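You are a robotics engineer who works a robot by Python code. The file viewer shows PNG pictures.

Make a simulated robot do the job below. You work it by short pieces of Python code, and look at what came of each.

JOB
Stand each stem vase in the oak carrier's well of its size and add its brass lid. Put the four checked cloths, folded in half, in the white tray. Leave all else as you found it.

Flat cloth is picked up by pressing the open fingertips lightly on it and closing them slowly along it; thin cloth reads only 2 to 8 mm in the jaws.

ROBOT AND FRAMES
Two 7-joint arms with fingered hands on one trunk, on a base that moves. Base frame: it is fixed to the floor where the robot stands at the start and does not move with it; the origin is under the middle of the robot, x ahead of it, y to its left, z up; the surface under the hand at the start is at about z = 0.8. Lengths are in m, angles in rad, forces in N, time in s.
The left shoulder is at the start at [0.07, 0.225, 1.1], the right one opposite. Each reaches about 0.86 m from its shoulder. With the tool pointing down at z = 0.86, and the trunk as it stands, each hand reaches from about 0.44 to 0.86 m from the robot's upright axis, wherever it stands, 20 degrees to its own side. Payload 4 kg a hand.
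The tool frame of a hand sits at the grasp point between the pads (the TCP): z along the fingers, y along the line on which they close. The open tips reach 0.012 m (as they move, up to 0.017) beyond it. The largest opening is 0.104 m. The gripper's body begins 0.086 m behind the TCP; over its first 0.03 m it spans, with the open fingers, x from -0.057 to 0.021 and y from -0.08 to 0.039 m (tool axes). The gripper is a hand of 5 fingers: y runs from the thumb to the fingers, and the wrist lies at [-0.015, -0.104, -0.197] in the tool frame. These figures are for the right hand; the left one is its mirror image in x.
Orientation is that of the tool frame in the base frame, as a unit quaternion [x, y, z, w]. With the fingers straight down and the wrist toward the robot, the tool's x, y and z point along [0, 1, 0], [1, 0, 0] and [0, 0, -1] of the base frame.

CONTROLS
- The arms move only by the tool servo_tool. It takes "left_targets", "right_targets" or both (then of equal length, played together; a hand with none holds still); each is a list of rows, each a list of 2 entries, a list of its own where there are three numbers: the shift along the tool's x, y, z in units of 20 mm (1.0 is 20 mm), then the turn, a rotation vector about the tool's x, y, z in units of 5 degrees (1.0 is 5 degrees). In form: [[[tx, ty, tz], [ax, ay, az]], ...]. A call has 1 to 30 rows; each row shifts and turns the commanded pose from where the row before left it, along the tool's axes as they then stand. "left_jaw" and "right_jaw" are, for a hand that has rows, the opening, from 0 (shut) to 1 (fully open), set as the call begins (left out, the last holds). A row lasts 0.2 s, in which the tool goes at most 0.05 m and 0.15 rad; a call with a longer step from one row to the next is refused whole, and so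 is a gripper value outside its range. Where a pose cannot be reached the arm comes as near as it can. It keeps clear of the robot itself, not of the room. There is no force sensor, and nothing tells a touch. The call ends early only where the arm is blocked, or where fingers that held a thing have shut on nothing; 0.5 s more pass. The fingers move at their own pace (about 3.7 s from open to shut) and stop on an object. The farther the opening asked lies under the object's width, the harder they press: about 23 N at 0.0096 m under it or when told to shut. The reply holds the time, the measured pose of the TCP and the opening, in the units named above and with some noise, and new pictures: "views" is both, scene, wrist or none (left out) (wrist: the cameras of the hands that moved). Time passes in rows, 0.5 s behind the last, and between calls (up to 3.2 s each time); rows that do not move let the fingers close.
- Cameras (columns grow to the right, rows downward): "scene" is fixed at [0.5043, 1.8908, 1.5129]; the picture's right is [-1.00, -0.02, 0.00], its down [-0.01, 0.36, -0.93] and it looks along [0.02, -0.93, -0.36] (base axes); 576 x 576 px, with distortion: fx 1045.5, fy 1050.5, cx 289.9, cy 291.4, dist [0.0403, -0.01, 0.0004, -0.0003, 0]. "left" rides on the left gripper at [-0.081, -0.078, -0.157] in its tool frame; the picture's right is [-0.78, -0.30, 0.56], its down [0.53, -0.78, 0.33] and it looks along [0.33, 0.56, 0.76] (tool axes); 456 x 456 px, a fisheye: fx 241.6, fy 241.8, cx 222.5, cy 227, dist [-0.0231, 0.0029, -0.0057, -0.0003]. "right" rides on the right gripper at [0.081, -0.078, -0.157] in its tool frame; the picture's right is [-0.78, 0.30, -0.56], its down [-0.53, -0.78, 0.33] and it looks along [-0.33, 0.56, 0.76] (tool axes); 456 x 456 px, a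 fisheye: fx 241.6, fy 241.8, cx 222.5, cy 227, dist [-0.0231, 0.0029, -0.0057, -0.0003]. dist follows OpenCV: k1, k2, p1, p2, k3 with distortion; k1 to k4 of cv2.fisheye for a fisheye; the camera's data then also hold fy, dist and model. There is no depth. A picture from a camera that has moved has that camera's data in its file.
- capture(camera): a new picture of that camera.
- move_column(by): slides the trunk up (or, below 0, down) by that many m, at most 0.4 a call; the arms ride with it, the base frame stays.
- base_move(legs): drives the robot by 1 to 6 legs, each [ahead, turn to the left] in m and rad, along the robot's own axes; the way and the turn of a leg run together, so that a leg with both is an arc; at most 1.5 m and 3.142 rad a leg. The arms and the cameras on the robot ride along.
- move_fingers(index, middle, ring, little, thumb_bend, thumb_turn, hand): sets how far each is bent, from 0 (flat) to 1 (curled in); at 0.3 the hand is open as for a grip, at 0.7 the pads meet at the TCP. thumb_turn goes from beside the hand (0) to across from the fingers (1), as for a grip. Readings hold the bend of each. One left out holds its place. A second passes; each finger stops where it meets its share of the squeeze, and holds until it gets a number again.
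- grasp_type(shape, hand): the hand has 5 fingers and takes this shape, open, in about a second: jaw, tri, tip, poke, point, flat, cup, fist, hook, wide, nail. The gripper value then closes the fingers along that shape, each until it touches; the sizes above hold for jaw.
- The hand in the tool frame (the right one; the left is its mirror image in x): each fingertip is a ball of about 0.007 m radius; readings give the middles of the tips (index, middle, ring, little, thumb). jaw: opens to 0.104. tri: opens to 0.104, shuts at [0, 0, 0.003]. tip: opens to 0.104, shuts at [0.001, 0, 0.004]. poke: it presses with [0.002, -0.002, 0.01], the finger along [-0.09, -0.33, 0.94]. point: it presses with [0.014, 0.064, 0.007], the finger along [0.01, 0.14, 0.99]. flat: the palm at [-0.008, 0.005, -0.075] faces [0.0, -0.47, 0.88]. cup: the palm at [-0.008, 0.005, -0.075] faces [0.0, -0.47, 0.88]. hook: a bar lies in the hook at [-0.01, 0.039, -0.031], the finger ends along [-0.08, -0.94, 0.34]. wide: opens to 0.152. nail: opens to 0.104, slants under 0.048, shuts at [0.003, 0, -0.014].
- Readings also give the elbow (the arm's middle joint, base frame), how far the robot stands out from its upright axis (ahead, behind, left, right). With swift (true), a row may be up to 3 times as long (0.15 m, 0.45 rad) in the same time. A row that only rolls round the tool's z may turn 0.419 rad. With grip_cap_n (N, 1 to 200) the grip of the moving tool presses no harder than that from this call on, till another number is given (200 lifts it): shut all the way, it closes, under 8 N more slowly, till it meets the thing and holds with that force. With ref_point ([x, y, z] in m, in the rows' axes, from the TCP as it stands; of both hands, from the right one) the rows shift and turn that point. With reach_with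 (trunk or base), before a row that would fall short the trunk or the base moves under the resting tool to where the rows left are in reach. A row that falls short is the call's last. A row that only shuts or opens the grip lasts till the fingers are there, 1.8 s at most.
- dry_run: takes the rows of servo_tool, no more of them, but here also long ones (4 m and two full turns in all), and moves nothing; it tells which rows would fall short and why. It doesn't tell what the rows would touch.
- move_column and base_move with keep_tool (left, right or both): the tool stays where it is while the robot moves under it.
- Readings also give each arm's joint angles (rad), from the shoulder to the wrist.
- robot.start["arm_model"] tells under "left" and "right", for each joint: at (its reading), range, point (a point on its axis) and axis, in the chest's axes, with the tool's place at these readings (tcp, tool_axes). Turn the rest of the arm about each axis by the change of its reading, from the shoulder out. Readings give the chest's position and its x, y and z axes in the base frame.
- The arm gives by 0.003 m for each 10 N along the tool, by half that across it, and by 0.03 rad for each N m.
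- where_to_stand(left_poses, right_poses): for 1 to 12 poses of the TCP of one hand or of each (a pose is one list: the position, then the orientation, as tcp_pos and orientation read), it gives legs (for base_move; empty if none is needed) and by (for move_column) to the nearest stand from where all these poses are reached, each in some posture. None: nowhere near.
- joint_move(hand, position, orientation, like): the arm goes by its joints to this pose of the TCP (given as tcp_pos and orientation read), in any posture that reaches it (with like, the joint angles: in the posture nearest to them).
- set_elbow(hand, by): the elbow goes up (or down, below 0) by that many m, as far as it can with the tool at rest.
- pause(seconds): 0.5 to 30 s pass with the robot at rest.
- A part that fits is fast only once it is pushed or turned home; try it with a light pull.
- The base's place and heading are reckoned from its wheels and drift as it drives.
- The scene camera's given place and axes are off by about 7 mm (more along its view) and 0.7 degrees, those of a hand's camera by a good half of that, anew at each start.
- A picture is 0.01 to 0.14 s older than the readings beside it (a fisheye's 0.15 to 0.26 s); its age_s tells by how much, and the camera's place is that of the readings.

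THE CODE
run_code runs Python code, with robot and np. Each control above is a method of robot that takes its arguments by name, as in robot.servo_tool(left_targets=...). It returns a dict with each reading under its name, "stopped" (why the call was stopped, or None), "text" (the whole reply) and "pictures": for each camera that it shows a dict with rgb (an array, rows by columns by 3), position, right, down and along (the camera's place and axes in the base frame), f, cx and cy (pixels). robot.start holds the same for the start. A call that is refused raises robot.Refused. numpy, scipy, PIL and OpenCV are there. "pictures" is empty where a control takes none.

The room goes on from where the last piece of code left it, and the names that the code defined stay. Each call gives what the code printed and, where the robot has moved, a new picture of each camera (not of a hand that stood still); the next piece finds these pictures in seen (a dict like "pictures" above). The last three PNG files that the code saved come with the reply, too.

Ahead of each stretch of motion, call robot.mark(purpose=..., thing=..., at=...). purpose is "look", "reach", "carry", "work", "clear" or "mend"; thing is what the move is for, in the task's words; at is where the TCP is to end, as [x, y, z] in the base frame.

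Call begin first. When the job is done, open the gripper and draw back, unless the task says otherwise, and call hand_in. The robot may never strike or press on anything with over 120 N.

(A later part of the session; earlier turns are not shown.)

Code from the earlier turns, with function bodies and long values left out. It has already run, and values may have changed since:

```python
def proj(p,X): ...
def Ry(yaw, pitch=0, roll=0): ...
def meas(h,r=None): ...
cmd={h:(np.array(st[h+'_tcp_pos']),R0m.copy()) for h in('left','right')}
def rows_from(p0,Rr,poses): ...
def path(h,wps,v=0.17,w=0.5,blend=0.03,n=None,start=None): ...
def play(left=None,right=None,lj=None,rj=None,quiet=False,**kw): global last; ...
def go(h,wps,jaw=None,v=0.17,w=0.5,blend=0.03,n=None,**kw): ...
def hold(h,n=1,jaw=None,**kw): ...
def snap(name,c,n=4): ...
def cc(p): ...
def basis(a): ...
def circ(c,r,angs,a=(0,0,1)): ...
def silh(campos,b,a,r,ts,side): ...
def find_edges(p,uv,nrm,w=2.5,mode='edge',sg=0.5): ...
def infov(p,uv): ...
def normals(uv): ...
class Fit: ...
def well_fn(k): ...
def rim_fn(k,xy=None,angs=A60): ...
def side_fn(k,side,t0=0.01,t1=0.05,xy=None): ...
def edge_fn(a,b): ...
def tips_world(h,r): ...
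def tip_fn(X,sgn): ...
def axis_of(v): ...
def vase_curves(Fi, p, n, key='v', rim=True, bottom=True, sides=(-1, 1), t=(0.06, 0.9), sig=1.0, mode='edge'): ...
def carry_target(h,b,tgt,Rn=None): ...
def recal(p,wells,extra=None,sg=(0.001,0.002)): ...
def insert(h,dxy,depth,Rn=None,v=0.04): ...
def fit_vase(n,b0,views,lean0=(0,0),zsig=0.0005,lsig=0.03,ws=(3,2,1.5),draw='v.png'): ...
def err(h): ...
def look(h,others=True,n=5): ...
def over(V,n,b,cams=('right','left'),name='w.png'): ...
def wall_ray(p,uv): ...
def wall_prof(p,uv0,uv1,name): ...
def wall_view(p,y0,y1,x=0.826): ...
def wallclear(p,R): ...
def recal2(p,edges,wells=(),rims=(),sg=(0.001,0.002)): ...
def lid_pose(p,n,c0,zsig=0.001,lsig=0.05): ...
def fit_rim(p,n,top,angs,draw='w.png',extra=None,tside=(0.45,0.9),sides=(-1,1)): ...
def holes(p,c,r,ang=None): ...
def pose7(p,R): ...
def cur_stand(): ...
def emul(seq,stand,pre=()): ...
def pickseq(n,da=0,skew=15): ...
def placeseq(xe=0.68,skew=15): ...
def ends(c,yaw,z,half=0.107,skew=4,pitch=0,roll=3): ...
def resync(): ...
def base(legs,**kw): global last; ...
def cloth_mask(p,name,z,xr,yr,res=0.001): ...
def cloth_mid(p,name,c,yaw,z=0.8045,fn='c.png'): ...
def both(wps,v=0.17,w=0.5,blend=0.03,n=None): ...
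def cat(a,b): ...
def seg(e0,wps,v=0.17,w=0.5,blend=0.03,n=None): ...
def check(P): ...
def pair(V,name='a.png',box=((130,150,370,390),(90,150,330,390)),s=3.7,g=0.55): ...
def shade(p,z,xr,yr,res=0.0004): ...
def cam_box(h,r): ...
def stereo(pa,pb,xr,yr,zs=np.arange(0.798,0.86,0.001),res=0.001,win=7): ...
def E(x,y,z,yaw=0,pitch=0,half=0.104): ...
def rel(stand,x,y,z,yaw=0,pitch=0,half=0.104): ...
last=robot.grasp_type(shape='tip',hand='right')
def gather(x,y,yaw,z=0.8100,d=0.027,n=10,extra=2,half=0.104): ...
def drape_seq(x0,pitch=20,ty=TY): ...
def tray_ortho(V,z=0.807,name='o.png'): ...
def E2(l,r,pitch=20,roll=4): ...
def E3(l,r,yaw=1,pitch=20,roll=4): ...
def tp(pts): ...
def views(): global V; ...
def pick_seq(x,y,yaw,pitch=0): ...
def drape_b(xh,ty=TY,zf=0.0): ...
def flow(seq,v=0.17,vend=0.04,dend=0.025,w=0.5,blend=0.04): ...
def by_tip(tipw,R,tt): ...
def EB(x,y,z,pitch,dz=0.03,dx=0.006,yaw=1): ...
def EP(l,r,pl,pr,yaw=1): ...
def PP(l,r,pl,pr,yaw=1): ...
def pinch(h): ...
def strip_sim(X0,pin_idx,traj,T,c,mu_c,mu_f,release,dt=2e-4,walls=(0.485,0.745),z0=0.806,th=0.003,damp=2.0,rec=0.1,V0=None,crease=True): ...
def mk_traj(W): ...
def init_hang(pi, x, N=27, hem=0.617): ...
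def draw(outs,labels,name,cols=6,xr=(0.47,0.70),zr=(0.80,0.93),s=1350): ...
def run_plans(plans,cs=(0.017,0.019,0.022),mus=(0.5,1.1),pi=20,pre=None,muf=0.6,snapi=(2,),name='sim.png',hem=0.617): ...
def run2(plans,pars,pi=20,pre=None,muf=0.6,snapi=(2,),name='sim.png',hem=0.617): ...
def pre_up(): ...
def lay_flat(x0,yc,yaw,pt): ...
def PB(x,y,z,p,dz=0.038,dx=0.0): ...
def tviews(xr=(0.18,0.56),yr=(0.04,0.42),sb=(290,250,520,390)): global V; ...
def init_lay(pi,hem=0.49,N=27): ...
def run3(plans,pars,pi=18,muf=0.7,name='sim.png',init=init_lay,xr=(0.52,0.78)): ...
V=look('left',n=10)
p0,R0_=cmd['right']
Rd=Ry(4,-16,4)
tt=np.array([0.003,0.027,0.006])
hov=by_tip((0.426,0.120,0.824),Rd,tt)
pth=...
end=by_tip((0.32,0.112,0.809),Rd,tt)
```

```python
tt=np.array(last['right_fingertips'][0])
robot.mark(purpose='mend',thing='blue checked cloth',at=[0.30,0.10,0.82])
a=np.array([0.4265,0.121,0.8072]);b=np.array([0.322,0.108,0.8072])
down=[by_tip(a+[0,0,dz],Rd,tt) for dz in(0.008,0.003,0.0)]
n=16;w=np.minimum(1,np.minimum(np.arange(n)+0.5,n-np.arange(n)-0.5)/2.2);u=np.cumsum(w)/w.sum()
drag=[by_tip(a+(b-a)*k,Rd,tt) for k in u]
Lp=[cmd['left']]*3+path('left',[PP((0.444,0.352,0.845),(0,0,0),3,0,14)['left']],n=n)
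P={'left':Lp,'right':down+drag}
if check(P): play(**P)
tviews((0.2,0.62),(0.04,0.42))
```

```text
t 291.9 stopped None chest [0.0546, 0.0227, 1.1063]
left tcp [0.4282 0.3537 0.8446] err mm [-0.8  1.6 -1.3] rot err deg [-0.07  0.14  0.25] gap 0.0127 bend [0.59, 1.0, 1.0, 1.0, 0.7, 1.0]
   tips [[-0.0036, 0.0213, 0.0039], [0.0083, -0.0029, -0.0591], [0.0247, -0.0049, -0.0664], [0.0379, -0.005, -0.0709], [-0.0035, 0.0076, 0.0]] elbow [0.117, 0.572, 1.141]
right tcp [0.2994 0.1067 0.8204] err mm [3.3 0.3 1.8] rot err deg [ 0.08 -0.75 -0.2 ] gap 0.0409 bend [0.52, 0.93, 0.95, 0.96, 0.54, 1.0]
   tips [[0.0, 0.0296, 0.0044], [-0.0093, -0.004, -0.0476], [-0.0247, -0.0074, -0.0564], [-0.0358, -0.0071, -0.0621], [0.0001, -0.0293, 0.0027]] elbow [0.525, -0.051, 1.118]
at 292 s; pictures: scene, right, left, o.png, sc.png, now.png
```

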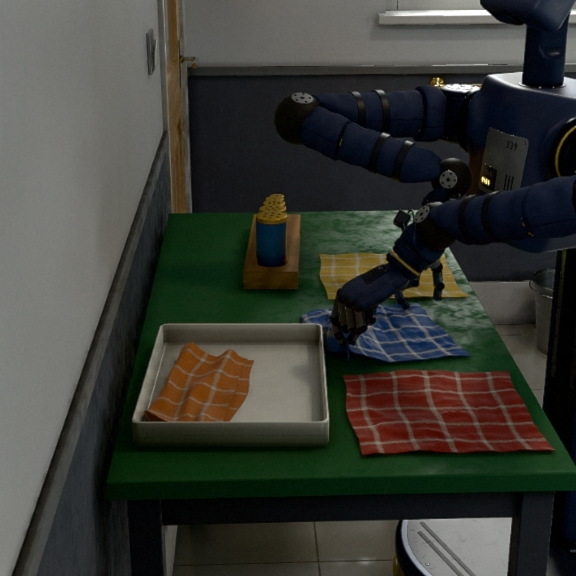

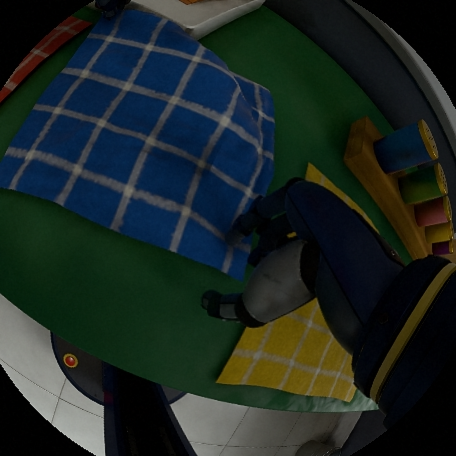

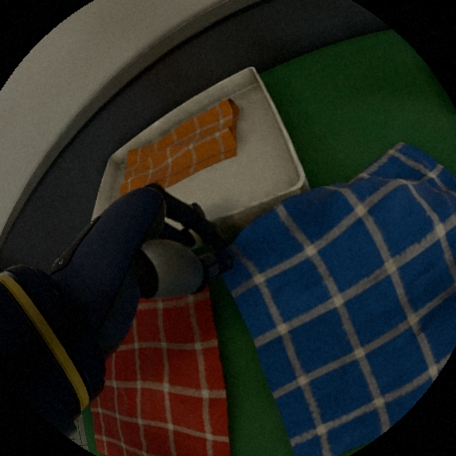

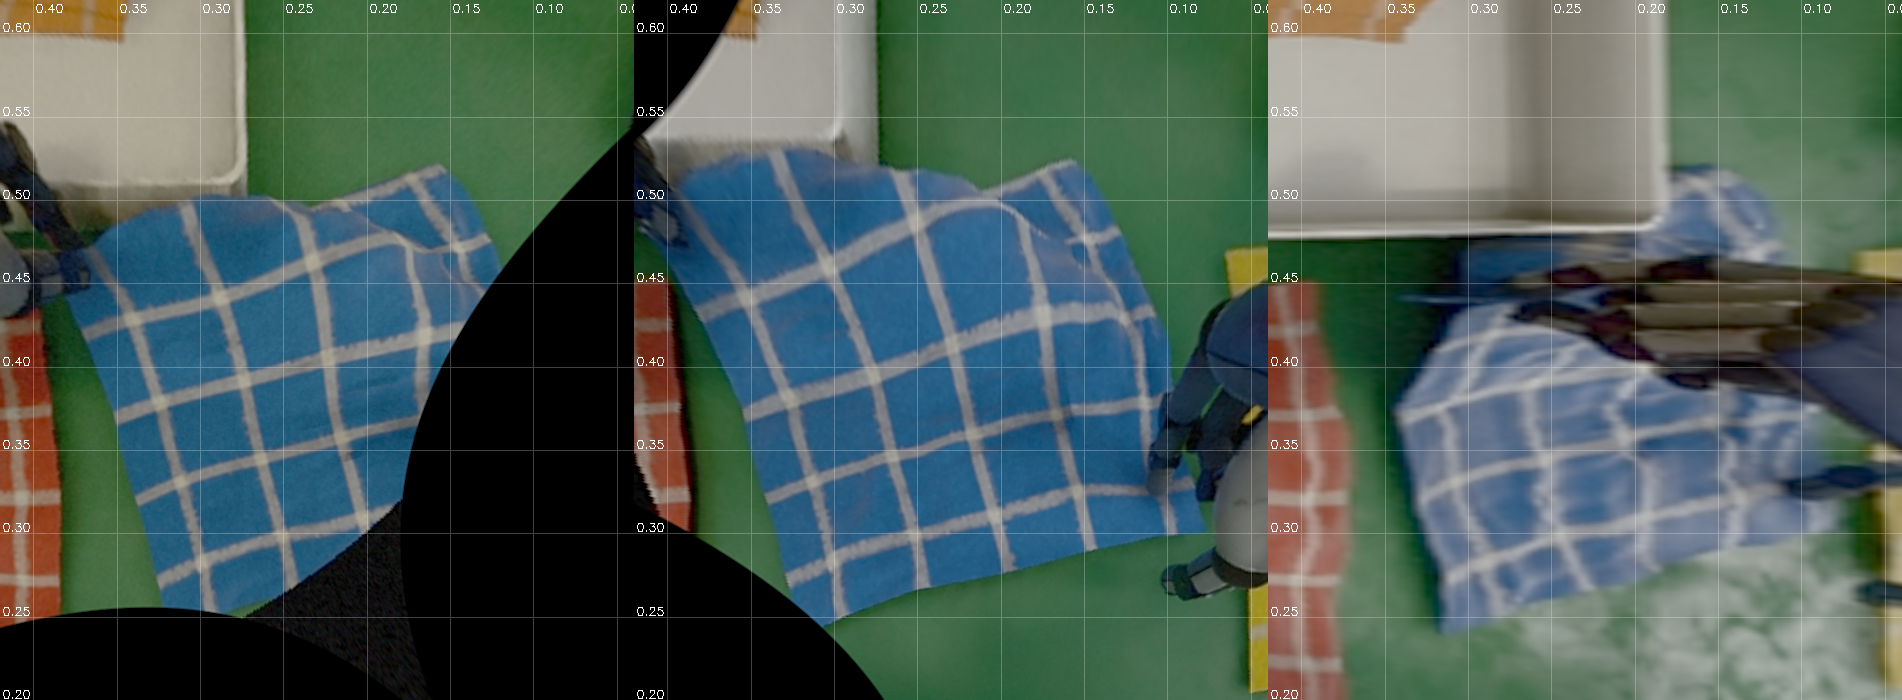

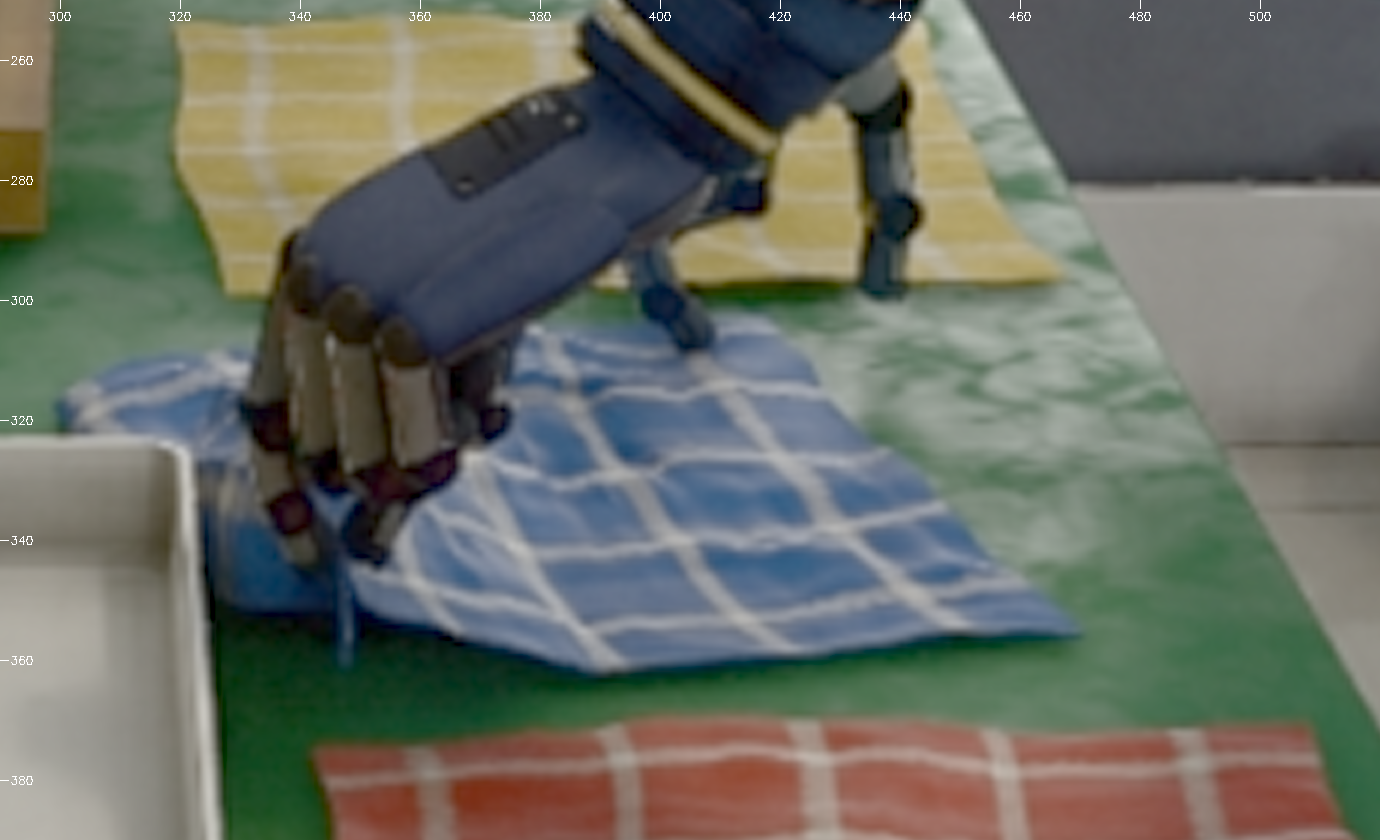

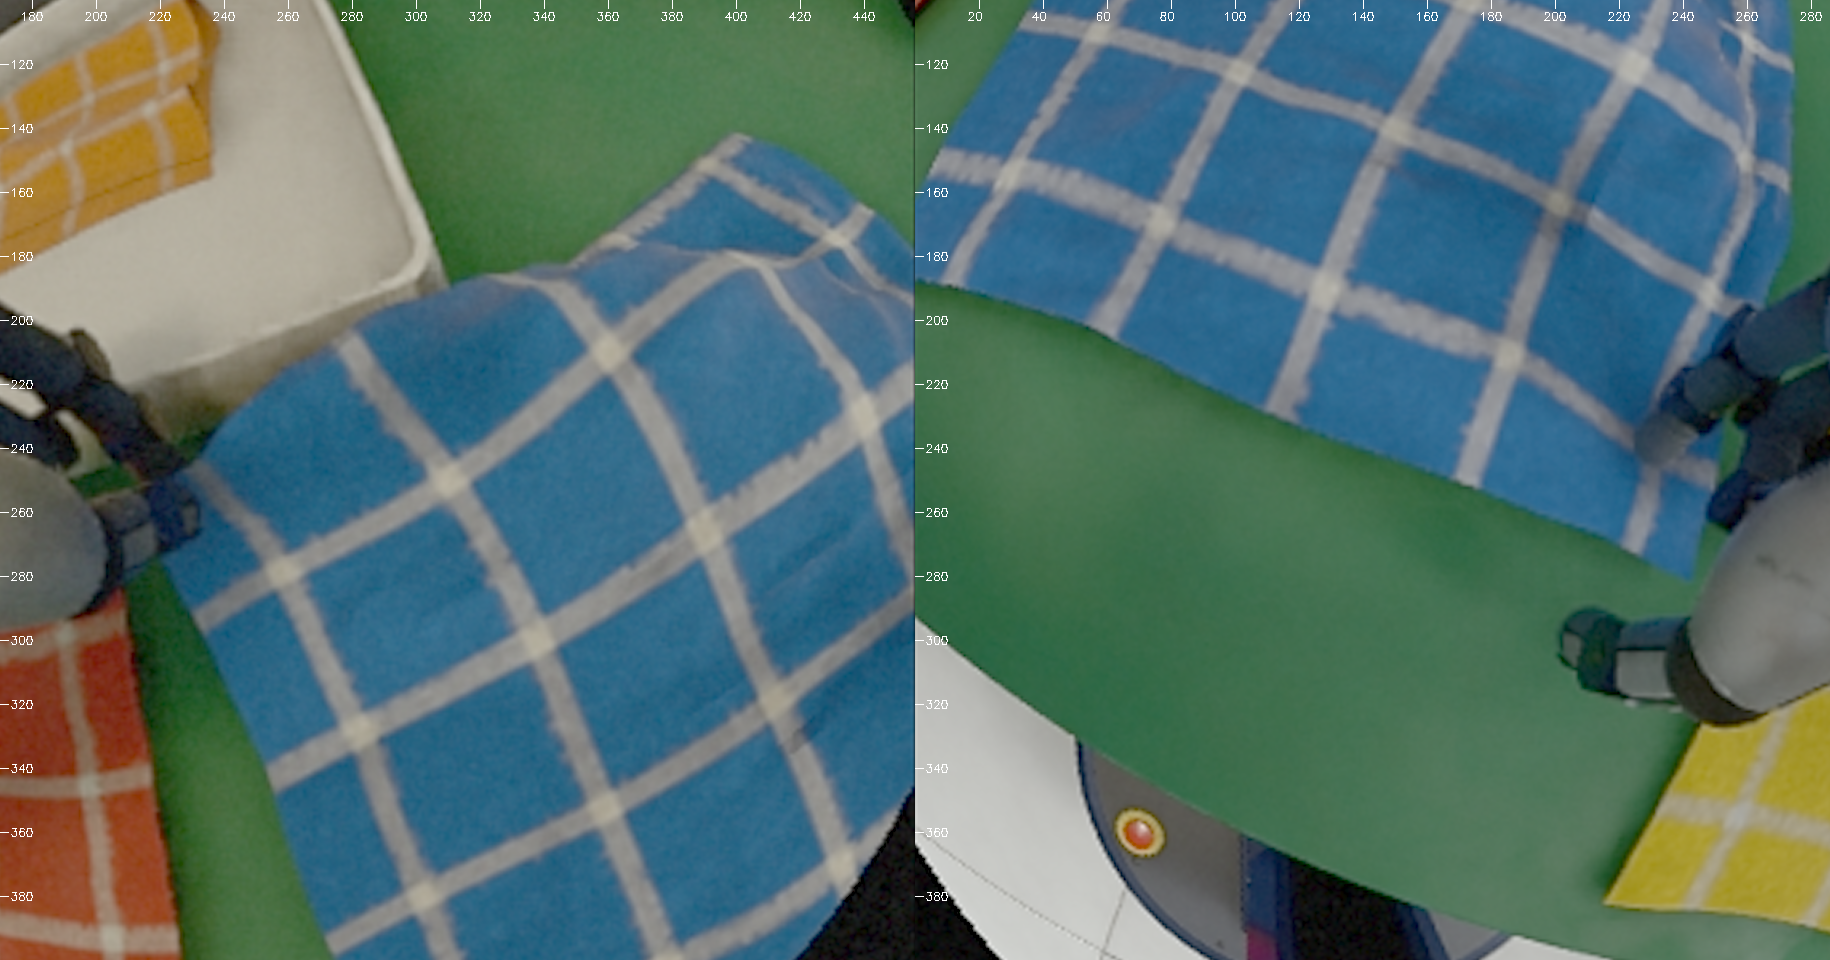

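```python
robot.mark(purpose='reach',thing='blue checked cloth',at=[0.381,0.327,0.835])
pl,Rl=cmd['left'];pr,Rr_=cmd['right']
H=EP((0.381,0.327,0.840),(0.425,0.120,0.840),0,0,12)
Lp=[cmd['left']]*2+path('left',[(pl+[0,0,0.035],None),(np.array([0.392,0.332,0.872]),H['left'][1]),H['left']],n=9,blend=0.02)
Rp=path('right',[(pr+[0.003,0,0.03],None),(np.array([0.39,0.116,0.858]),Ry(10,-4,4)),H['right']],n=11,blend=0.02)
P={'left':Lp,'right':Rp}
if check(P): play(**P,lj=0.44,rj=0.44)
tviews((0.2,0.62),(0.04,0.42))
```

```text
t 294.6 stopped None chest [0.0546, 0.0225, 1.1041]
left tcp [0.3799 0.3281 0.8383] err mm [-1.1  1.1 -1.7] rot err deg [-0.26  0.23  0.1 ] gap 0.0472 bend [0.52, 0.93, 0.95, 0.96, 0.5, 1.0]
   tips [[0.0002, 0.0296, 0.0034], [0.0084, -0.0041, -0.0466], [0.0249, -0.0075, -0.0554], [0.0364, -0.0083, -0.0615], [0.0002, -0.0309, 0.0039]] elbow [0.105, 0.576, 1.138]
right tcp [0.4268 0.1193 0.8384] err mm [ 1.8 -0.7 -1.6] rot err deg [-0.08 -0.1  -0.15] gap 0.0452 bend [0.52, 0.93, 0.95, 0.96, 0.53, 1.0]
   tips [[-0.0005, 0.0295, 0.0043], [-0.0093, -0.004, -0.0476], [-0.0247, -0.0074, -0.0564], [-0.0358, -0.0071, -0.0621], [0.0004, -0.0308, 0.0027]] elbow [0.536, -0.128, 1.156]
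at 295 s; pictures: scene, right, left, o.png, sc.png, now.png
```

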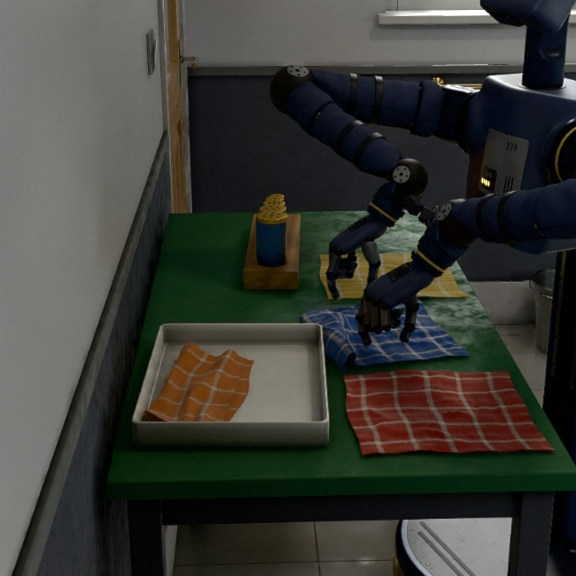

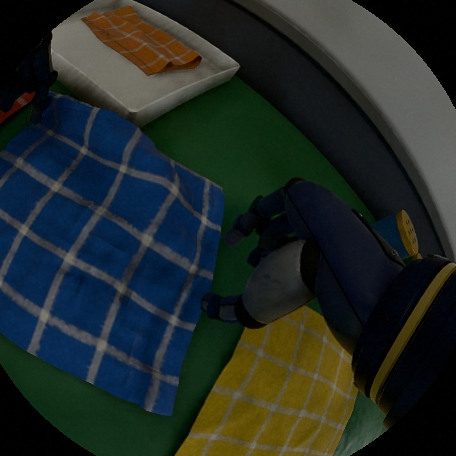

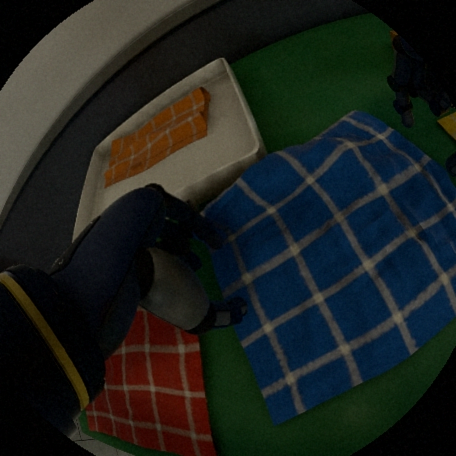

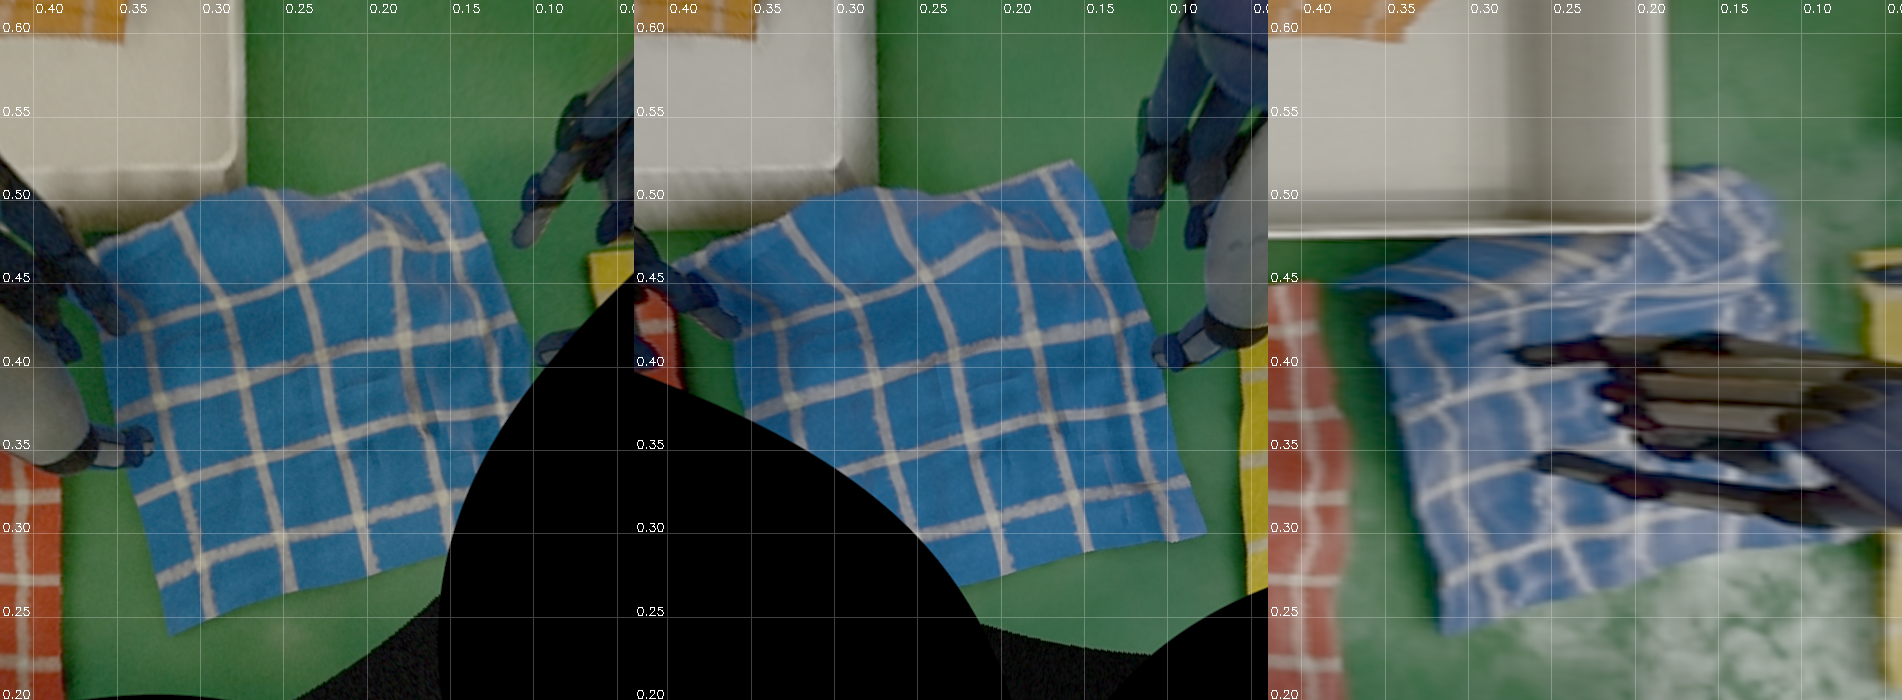

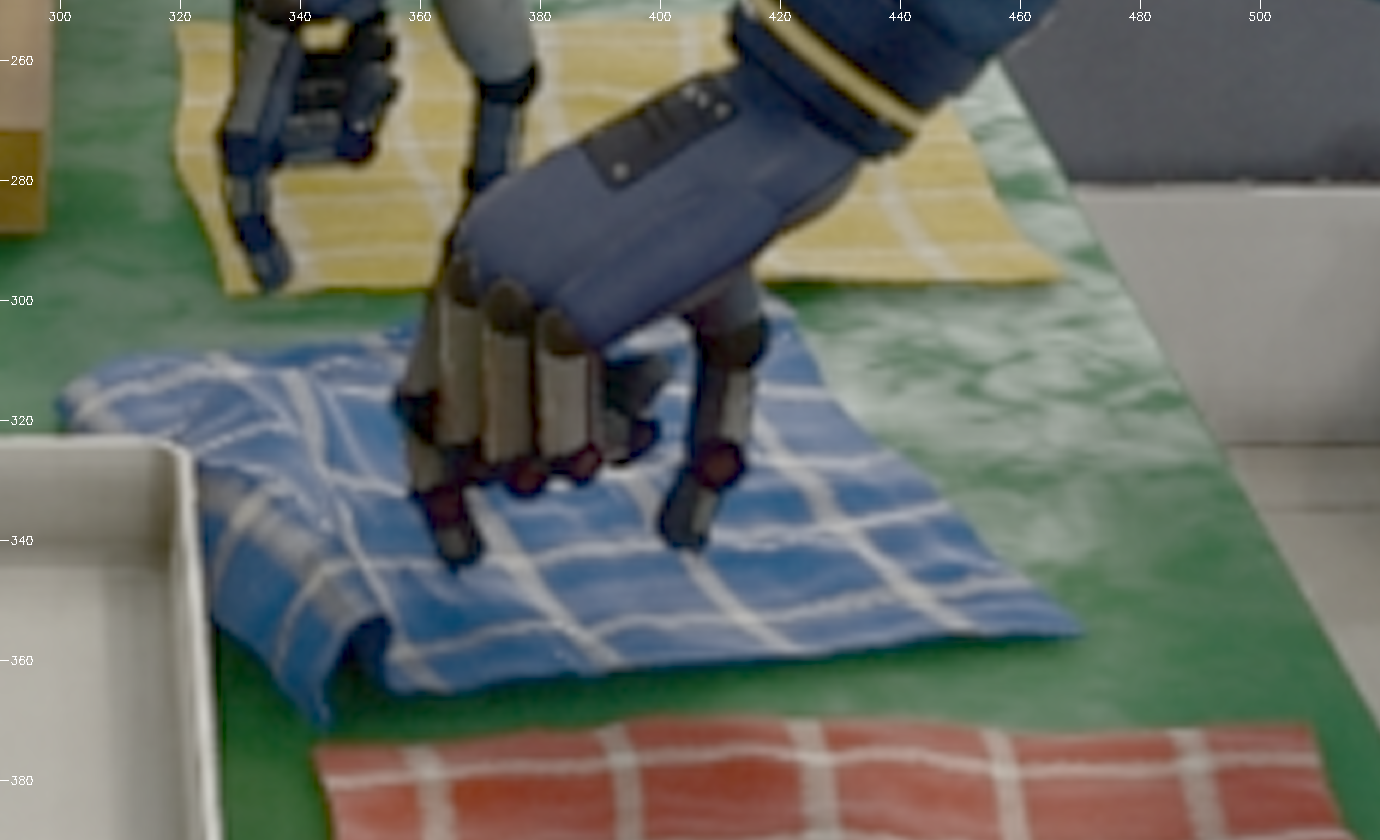

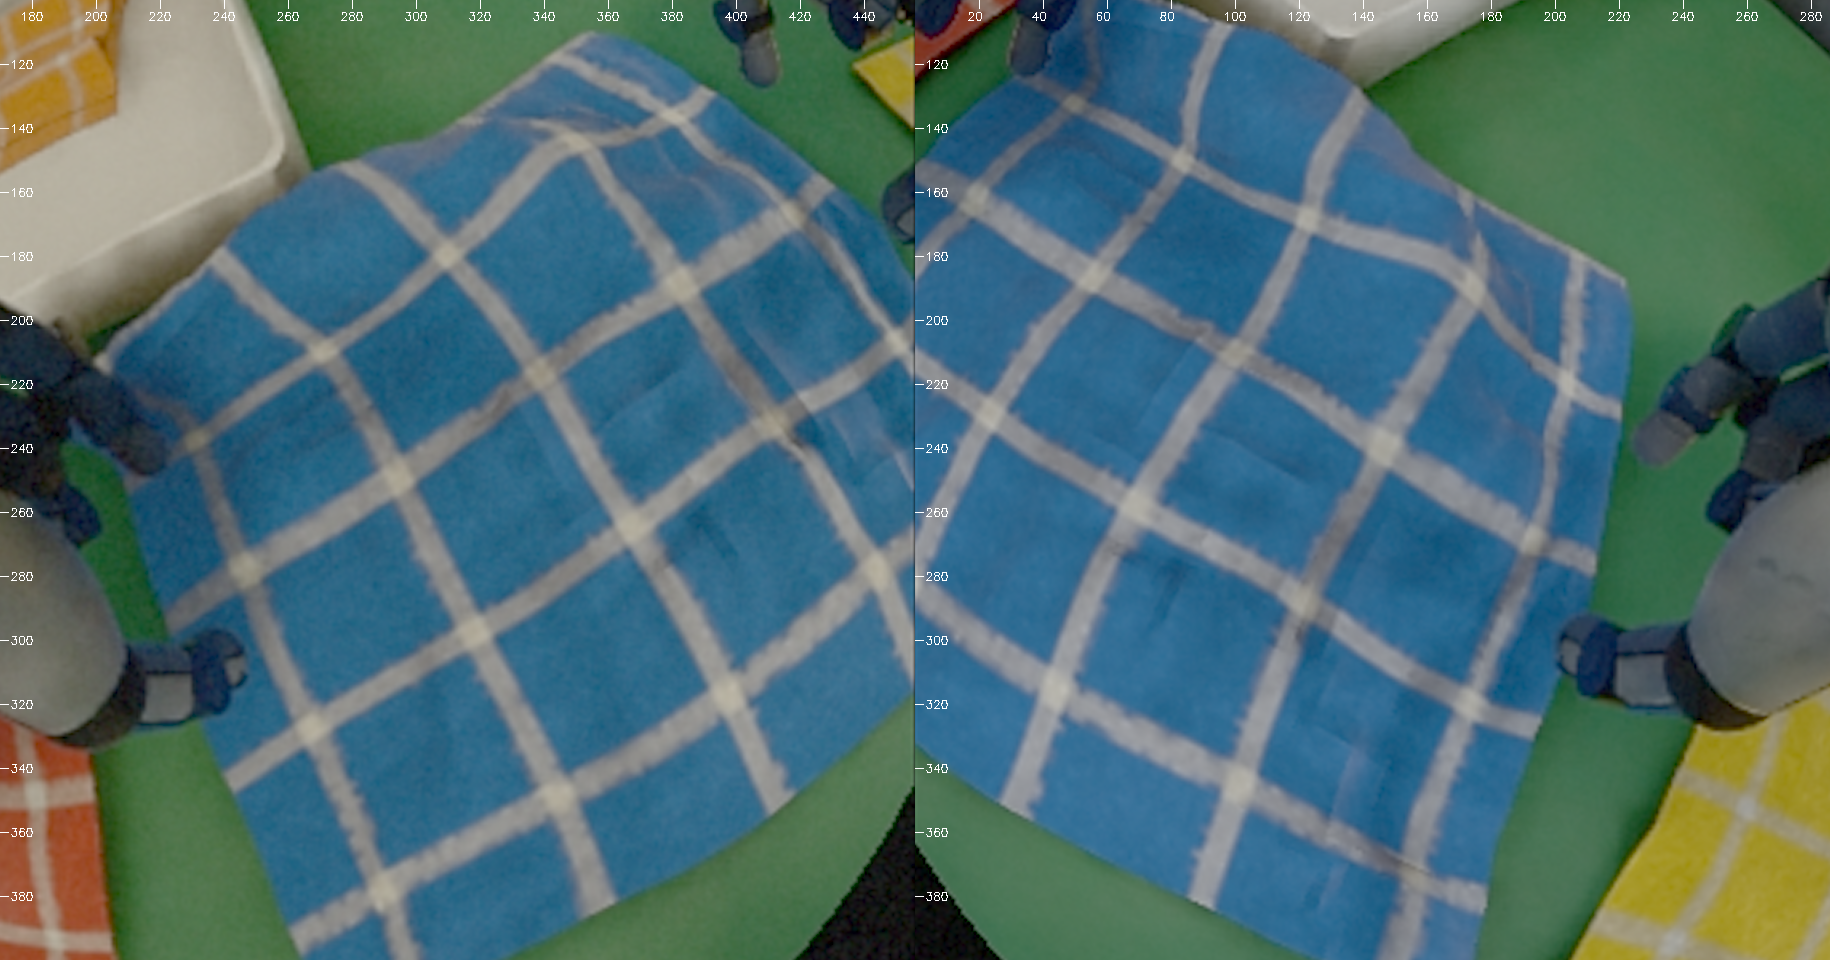

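```python
tp({'s3x1':((246,277),(19,162)),'s2x1':((231,237),(50,132)),'s3x2':((294,249),(57,186)),'s3x3':((338,216),(100,210)),'s3x4':((383,190),(147,238)),'s3x5':((417,166),(193,268)),'s2x5':((381,137),(204,220)),'s4x5':((450,205),(173,319)),'s2x4':((349,143),(174,190)),'s4x4':((411,230),(122,290)),'s2x3':((310,179),(122,168))})
from scipy.spatial.transform import Rotation as Rot
def onz(cam,uv,z=0.803):
    from scipy.optimize import least_squares
    r=least_squares(lambda q:(proj(cam,np.array([[q[0],q[1],z]]))[0]-uv),[0.4,0.25]);return r.x
cl,cr=cc(V['left']),cc(V['right'])
for k,uv in dict(e3=(221,292),e2=(210,252),e4=(241,344),s4x1=(268,327),s5x1=(290,378)).items(): print('L',k,onz(cl,uv))
for k,uv in dict(e3=(212,276),e2=(220,229),e4=(195,327),s5x5=(156,372)).items(): print('R',k,onz(cr,uv))
for h in('left','right'):
    p,R=meas(h);ft=np.array(last[h+'_fingertips']);print(h,p+R@ft[0],p+R@ft[4])
```

```text
s3x1 [0.3798 0.3233 0.805 ] [array([0., 0.]), array([ 0., -0.])]
s2x1 [0.4255 0.333  0.8034] [array([-0.1, -0.3]), array([-0.2,  0.2])]
s3x2 [0.3937 0.275  0.8013] [array([-0.4, -0.8]), array([-0.5,  0.7])]
s3x3 [0.4066 0.2278 0.8052] [array([-0., -0.]), array([-0.,  0.])]
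s3x4 [0.4132 0.1802 0.8108] [array([-0.8, -1.7]), array([-1.1,  1.6])]
s3x5 [0.4237 0.1324 0.806 ] [array([-0.2, -0.3]), array([-0.2,  0.3])]
s2x5 [0.4672 0.1514 0.8105] [array([-0.5, -0.9]), array([-0.6,  0.9])]
s4x5 [0.3747 0.1228 0.8097] [array([-0., -0.]), array([-0.,  0.])]
s2x4 [0.4607 0.191  0.8252] [array([0.1, 0.3]), array([ 0.2, -0.2])]
s4x4 [0.3696 0.1693 0.8039] [array([0.7, 1.2]), array([ 0.6, -1.3])]
s2x3 [0.4439 0.2397 0.8195] [array([-0.1, -0.3]), array([-0.2,  0.2])]
L e3 [0.3726 0.3521]
L e2 [0.4172 0.3592]
L e4 [0.3201 0.3387]
L s4x1 [0.331  0.3113]
L s5x1 [0.283  0.2992]
R e3 [0.4316 0.1126]
R e2 [0.4789 0.1319]
R e4 [0.3819 0.1007]
R s5x5 [0.3295 0.1083]
left [0.4088 0.3343 0.8347] [0.3497 0.3215 0.8345]
right [0.4557 0.1252 0.8341] [0.3965 0.1135 0.8357]
at 295 s; pictures: none, as the robot has not moved
```

```python
def G2(l,r,z,yl,yr,pl=0,pr=0,d=0):
    o={}
    for h,p,yw,pt,ro,zz in(('left',l,yl,pl,-4,z[0]),('right',r,yr,pr,4,z[1])):
        a=np.radians(yw);o[h]=(np.array([p[0]-d*np.cos(a),p[1]-d*np.sin(a),zz]),Ry(yw,pt,ro))
    return o
GB=dict(l=(0.3765,0.3305),r=(0.4225,0.1325),yl=12,yr=16,pl=0,pr=0.6)
seq=[G2(z=(0.822,0.822),**GB),G2(z=(0.8108,0.8108),**GB)]
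P=flow(seq,v=0.06,vend=0.012,blend=0.01);print(len(P['left']))
if check(P): play(**P)
tviews((0.2,0.62),(0.04,0.42))
for h in('left','right'):
    p,R=meas(h);ft=np.array(last[h+'_fingertips']);print(h,p+R@ft[0],p+R@ft[4])
```

```text
6
t 295.9 stopped None chest [0.0537, 0.022, 1.1044]
left tcp [0.3758 0.3314 0.8122] err mm [-0.7  0.9  1.4] rot err deg [-0.16 -0.    0.11] gap 0.0475 bend [0.52, 0.93, 0.95, 0.96, 0.5, 1.0]
   tips [[0.0002, 0.0296, 0.0034], [0.0084, -0.0041, -0.0466], [0.0249, -0.0075, -0.0554], [0.0364, -0.0083, -0.0615], [0.0002, -0.0309, 0.0039]] elbow [0.104, 0.577, 1.121]
right tcp [0.4238 0.1318 0.8125] err mm [ 1.3 -0.7  1.7] rot err deg [-0.09  0.12 -0.24] gap 0.0456 bend [0.52, 0.93, 0.95, 0.96, 0.53, 1.0]
   tips [[-0.0005, 0.0295, 0.0043], [-0.0093, -0.004, -0.0476], [-0.0247, -0.0074, -0.0564], [-0.0358, -0.0071, -0.0621], [0.0004, -0.0308, 0.0027]] elbow [0.537, -0.113, 1.142]
left [0.4047 0.3376 0.8088] [0.3456 0.3248 0.8083]
right [0.4523 0.1396 0.8084] [0.394  0.124  0.8096]
at 296 s; pictures: scene, right, left, o.png, sc.png, now.png
```

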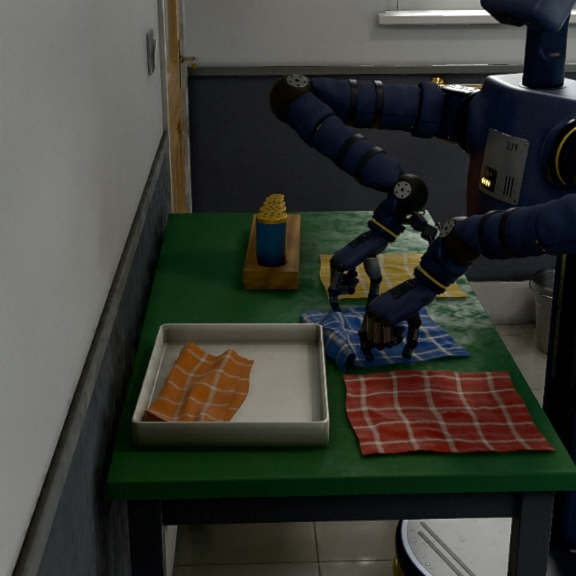

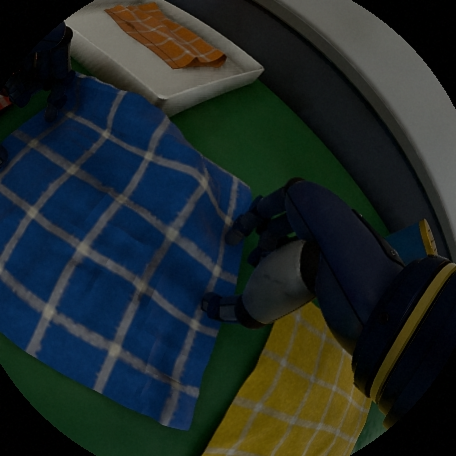

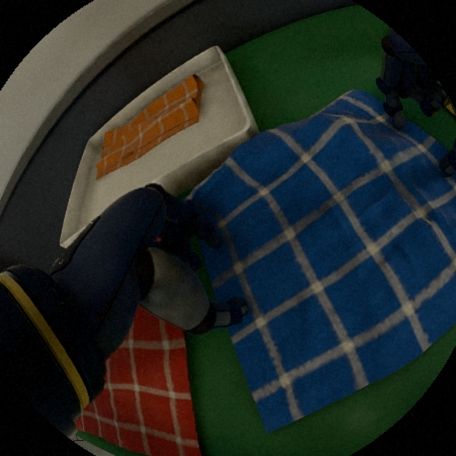

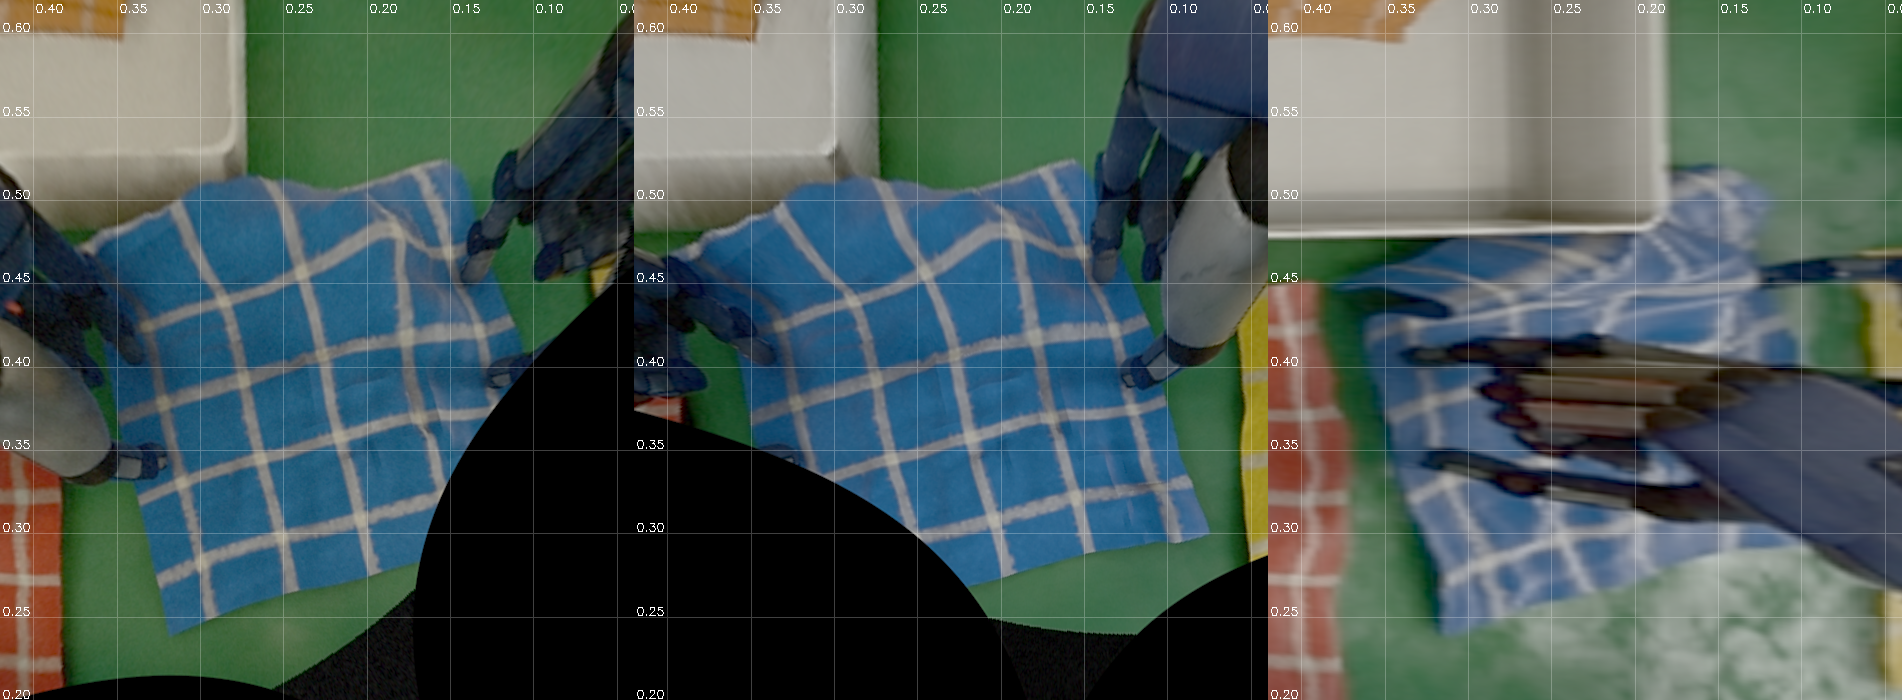

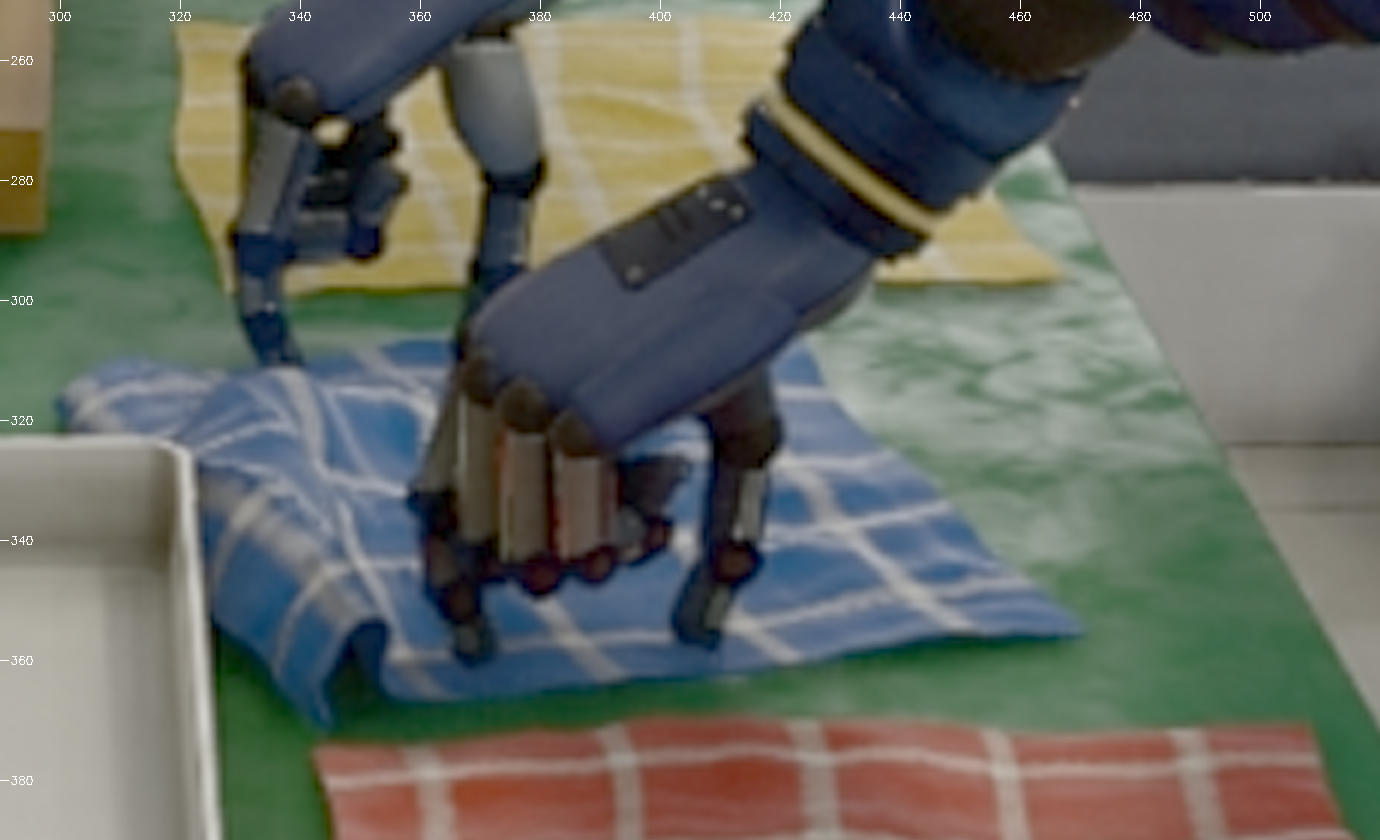

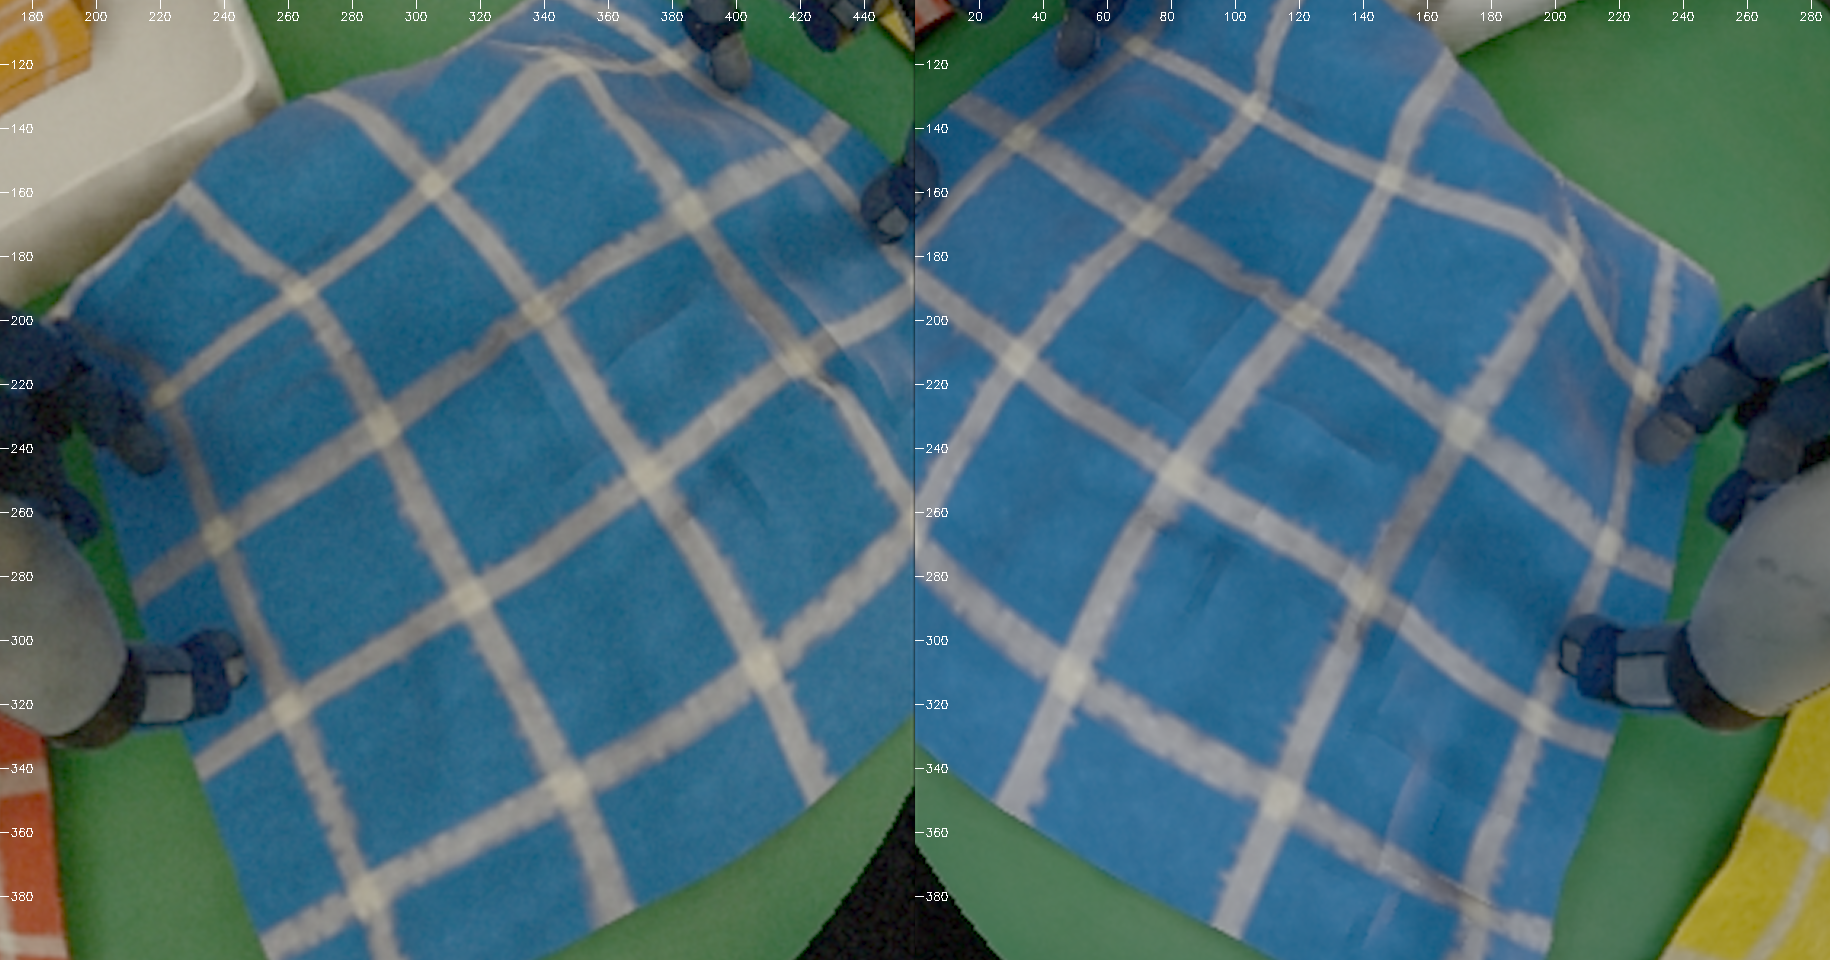

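```python
def gseq(G,z,d0,d1,n,extra=0):
    s=[G2(z=z,d=d0+(d1-d0)*i/n,**G) for i in range(1,n+1)];s+=[s[-1]]*extra
    return {h:[e[h] for e in s] for h in('left','right')}
play(**gseq(GB,(0.8108,0.8108),0,0.0115,4),lj=0.22,rj=0.22,grip_cap_n=20)
tviews((0.2,0.62),(0.04,0.42))
for h in('left','right'):
    p,R=meas(h);ft=np.array(last[h+'_fingertips']);print(h,p+R@ft[0],p+R@ft[4])
```

```text
t 297.2 stopped None chest [0.0543, 0.0224, 1.1044]
left tcp [0.3642 0.329  0.8105] err mm [-1.1  0.9 -0.3] rot err deg [-0.25  0.08  0.26] gap 0.0174 bend [0.71, 0.98, 0.99, 1.0, 0.65, 1.0]
   tips [[-0.0021, 0.0077, 0.0007], [0.0083, -0.0045, -0.0537], [0.0251, -0.0065, -0.0617], [0.0355, -0.0061, -0.0678], [-0.0014, -0.0073, 0.0001]] elbow [0.099, 0.578, 1.121]
right tcp [0.4132 0.1288 0.8106] err mm [ 1.8 -0.5 -0.2] rot err deg [-0.07 -0.05 -0.24] gap 0.0153 bend [0.71, 0.99, 1.0, 1.0, 0.66, 1.0]
   tips [[0.0018, 0.0081, 0.0012], [-0.0082, -0.0028, -0.0545], [-0.0259, -0.0066, -0.0629], [-0.0362, -0.0065, -0.0678], [0.0006, -0.0078, 0.0014]] elbow [0.536, -0.106, 1.137]
left [0.3722 0.3285 0.8099] [0.3574 0.3261 0.8105]
right [0.4205 0.1328 0.8096] [0.4055 0.1274 0.8092]
at 297 s; pictures: scene, right, left, o.png, sc.png, now.png
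```

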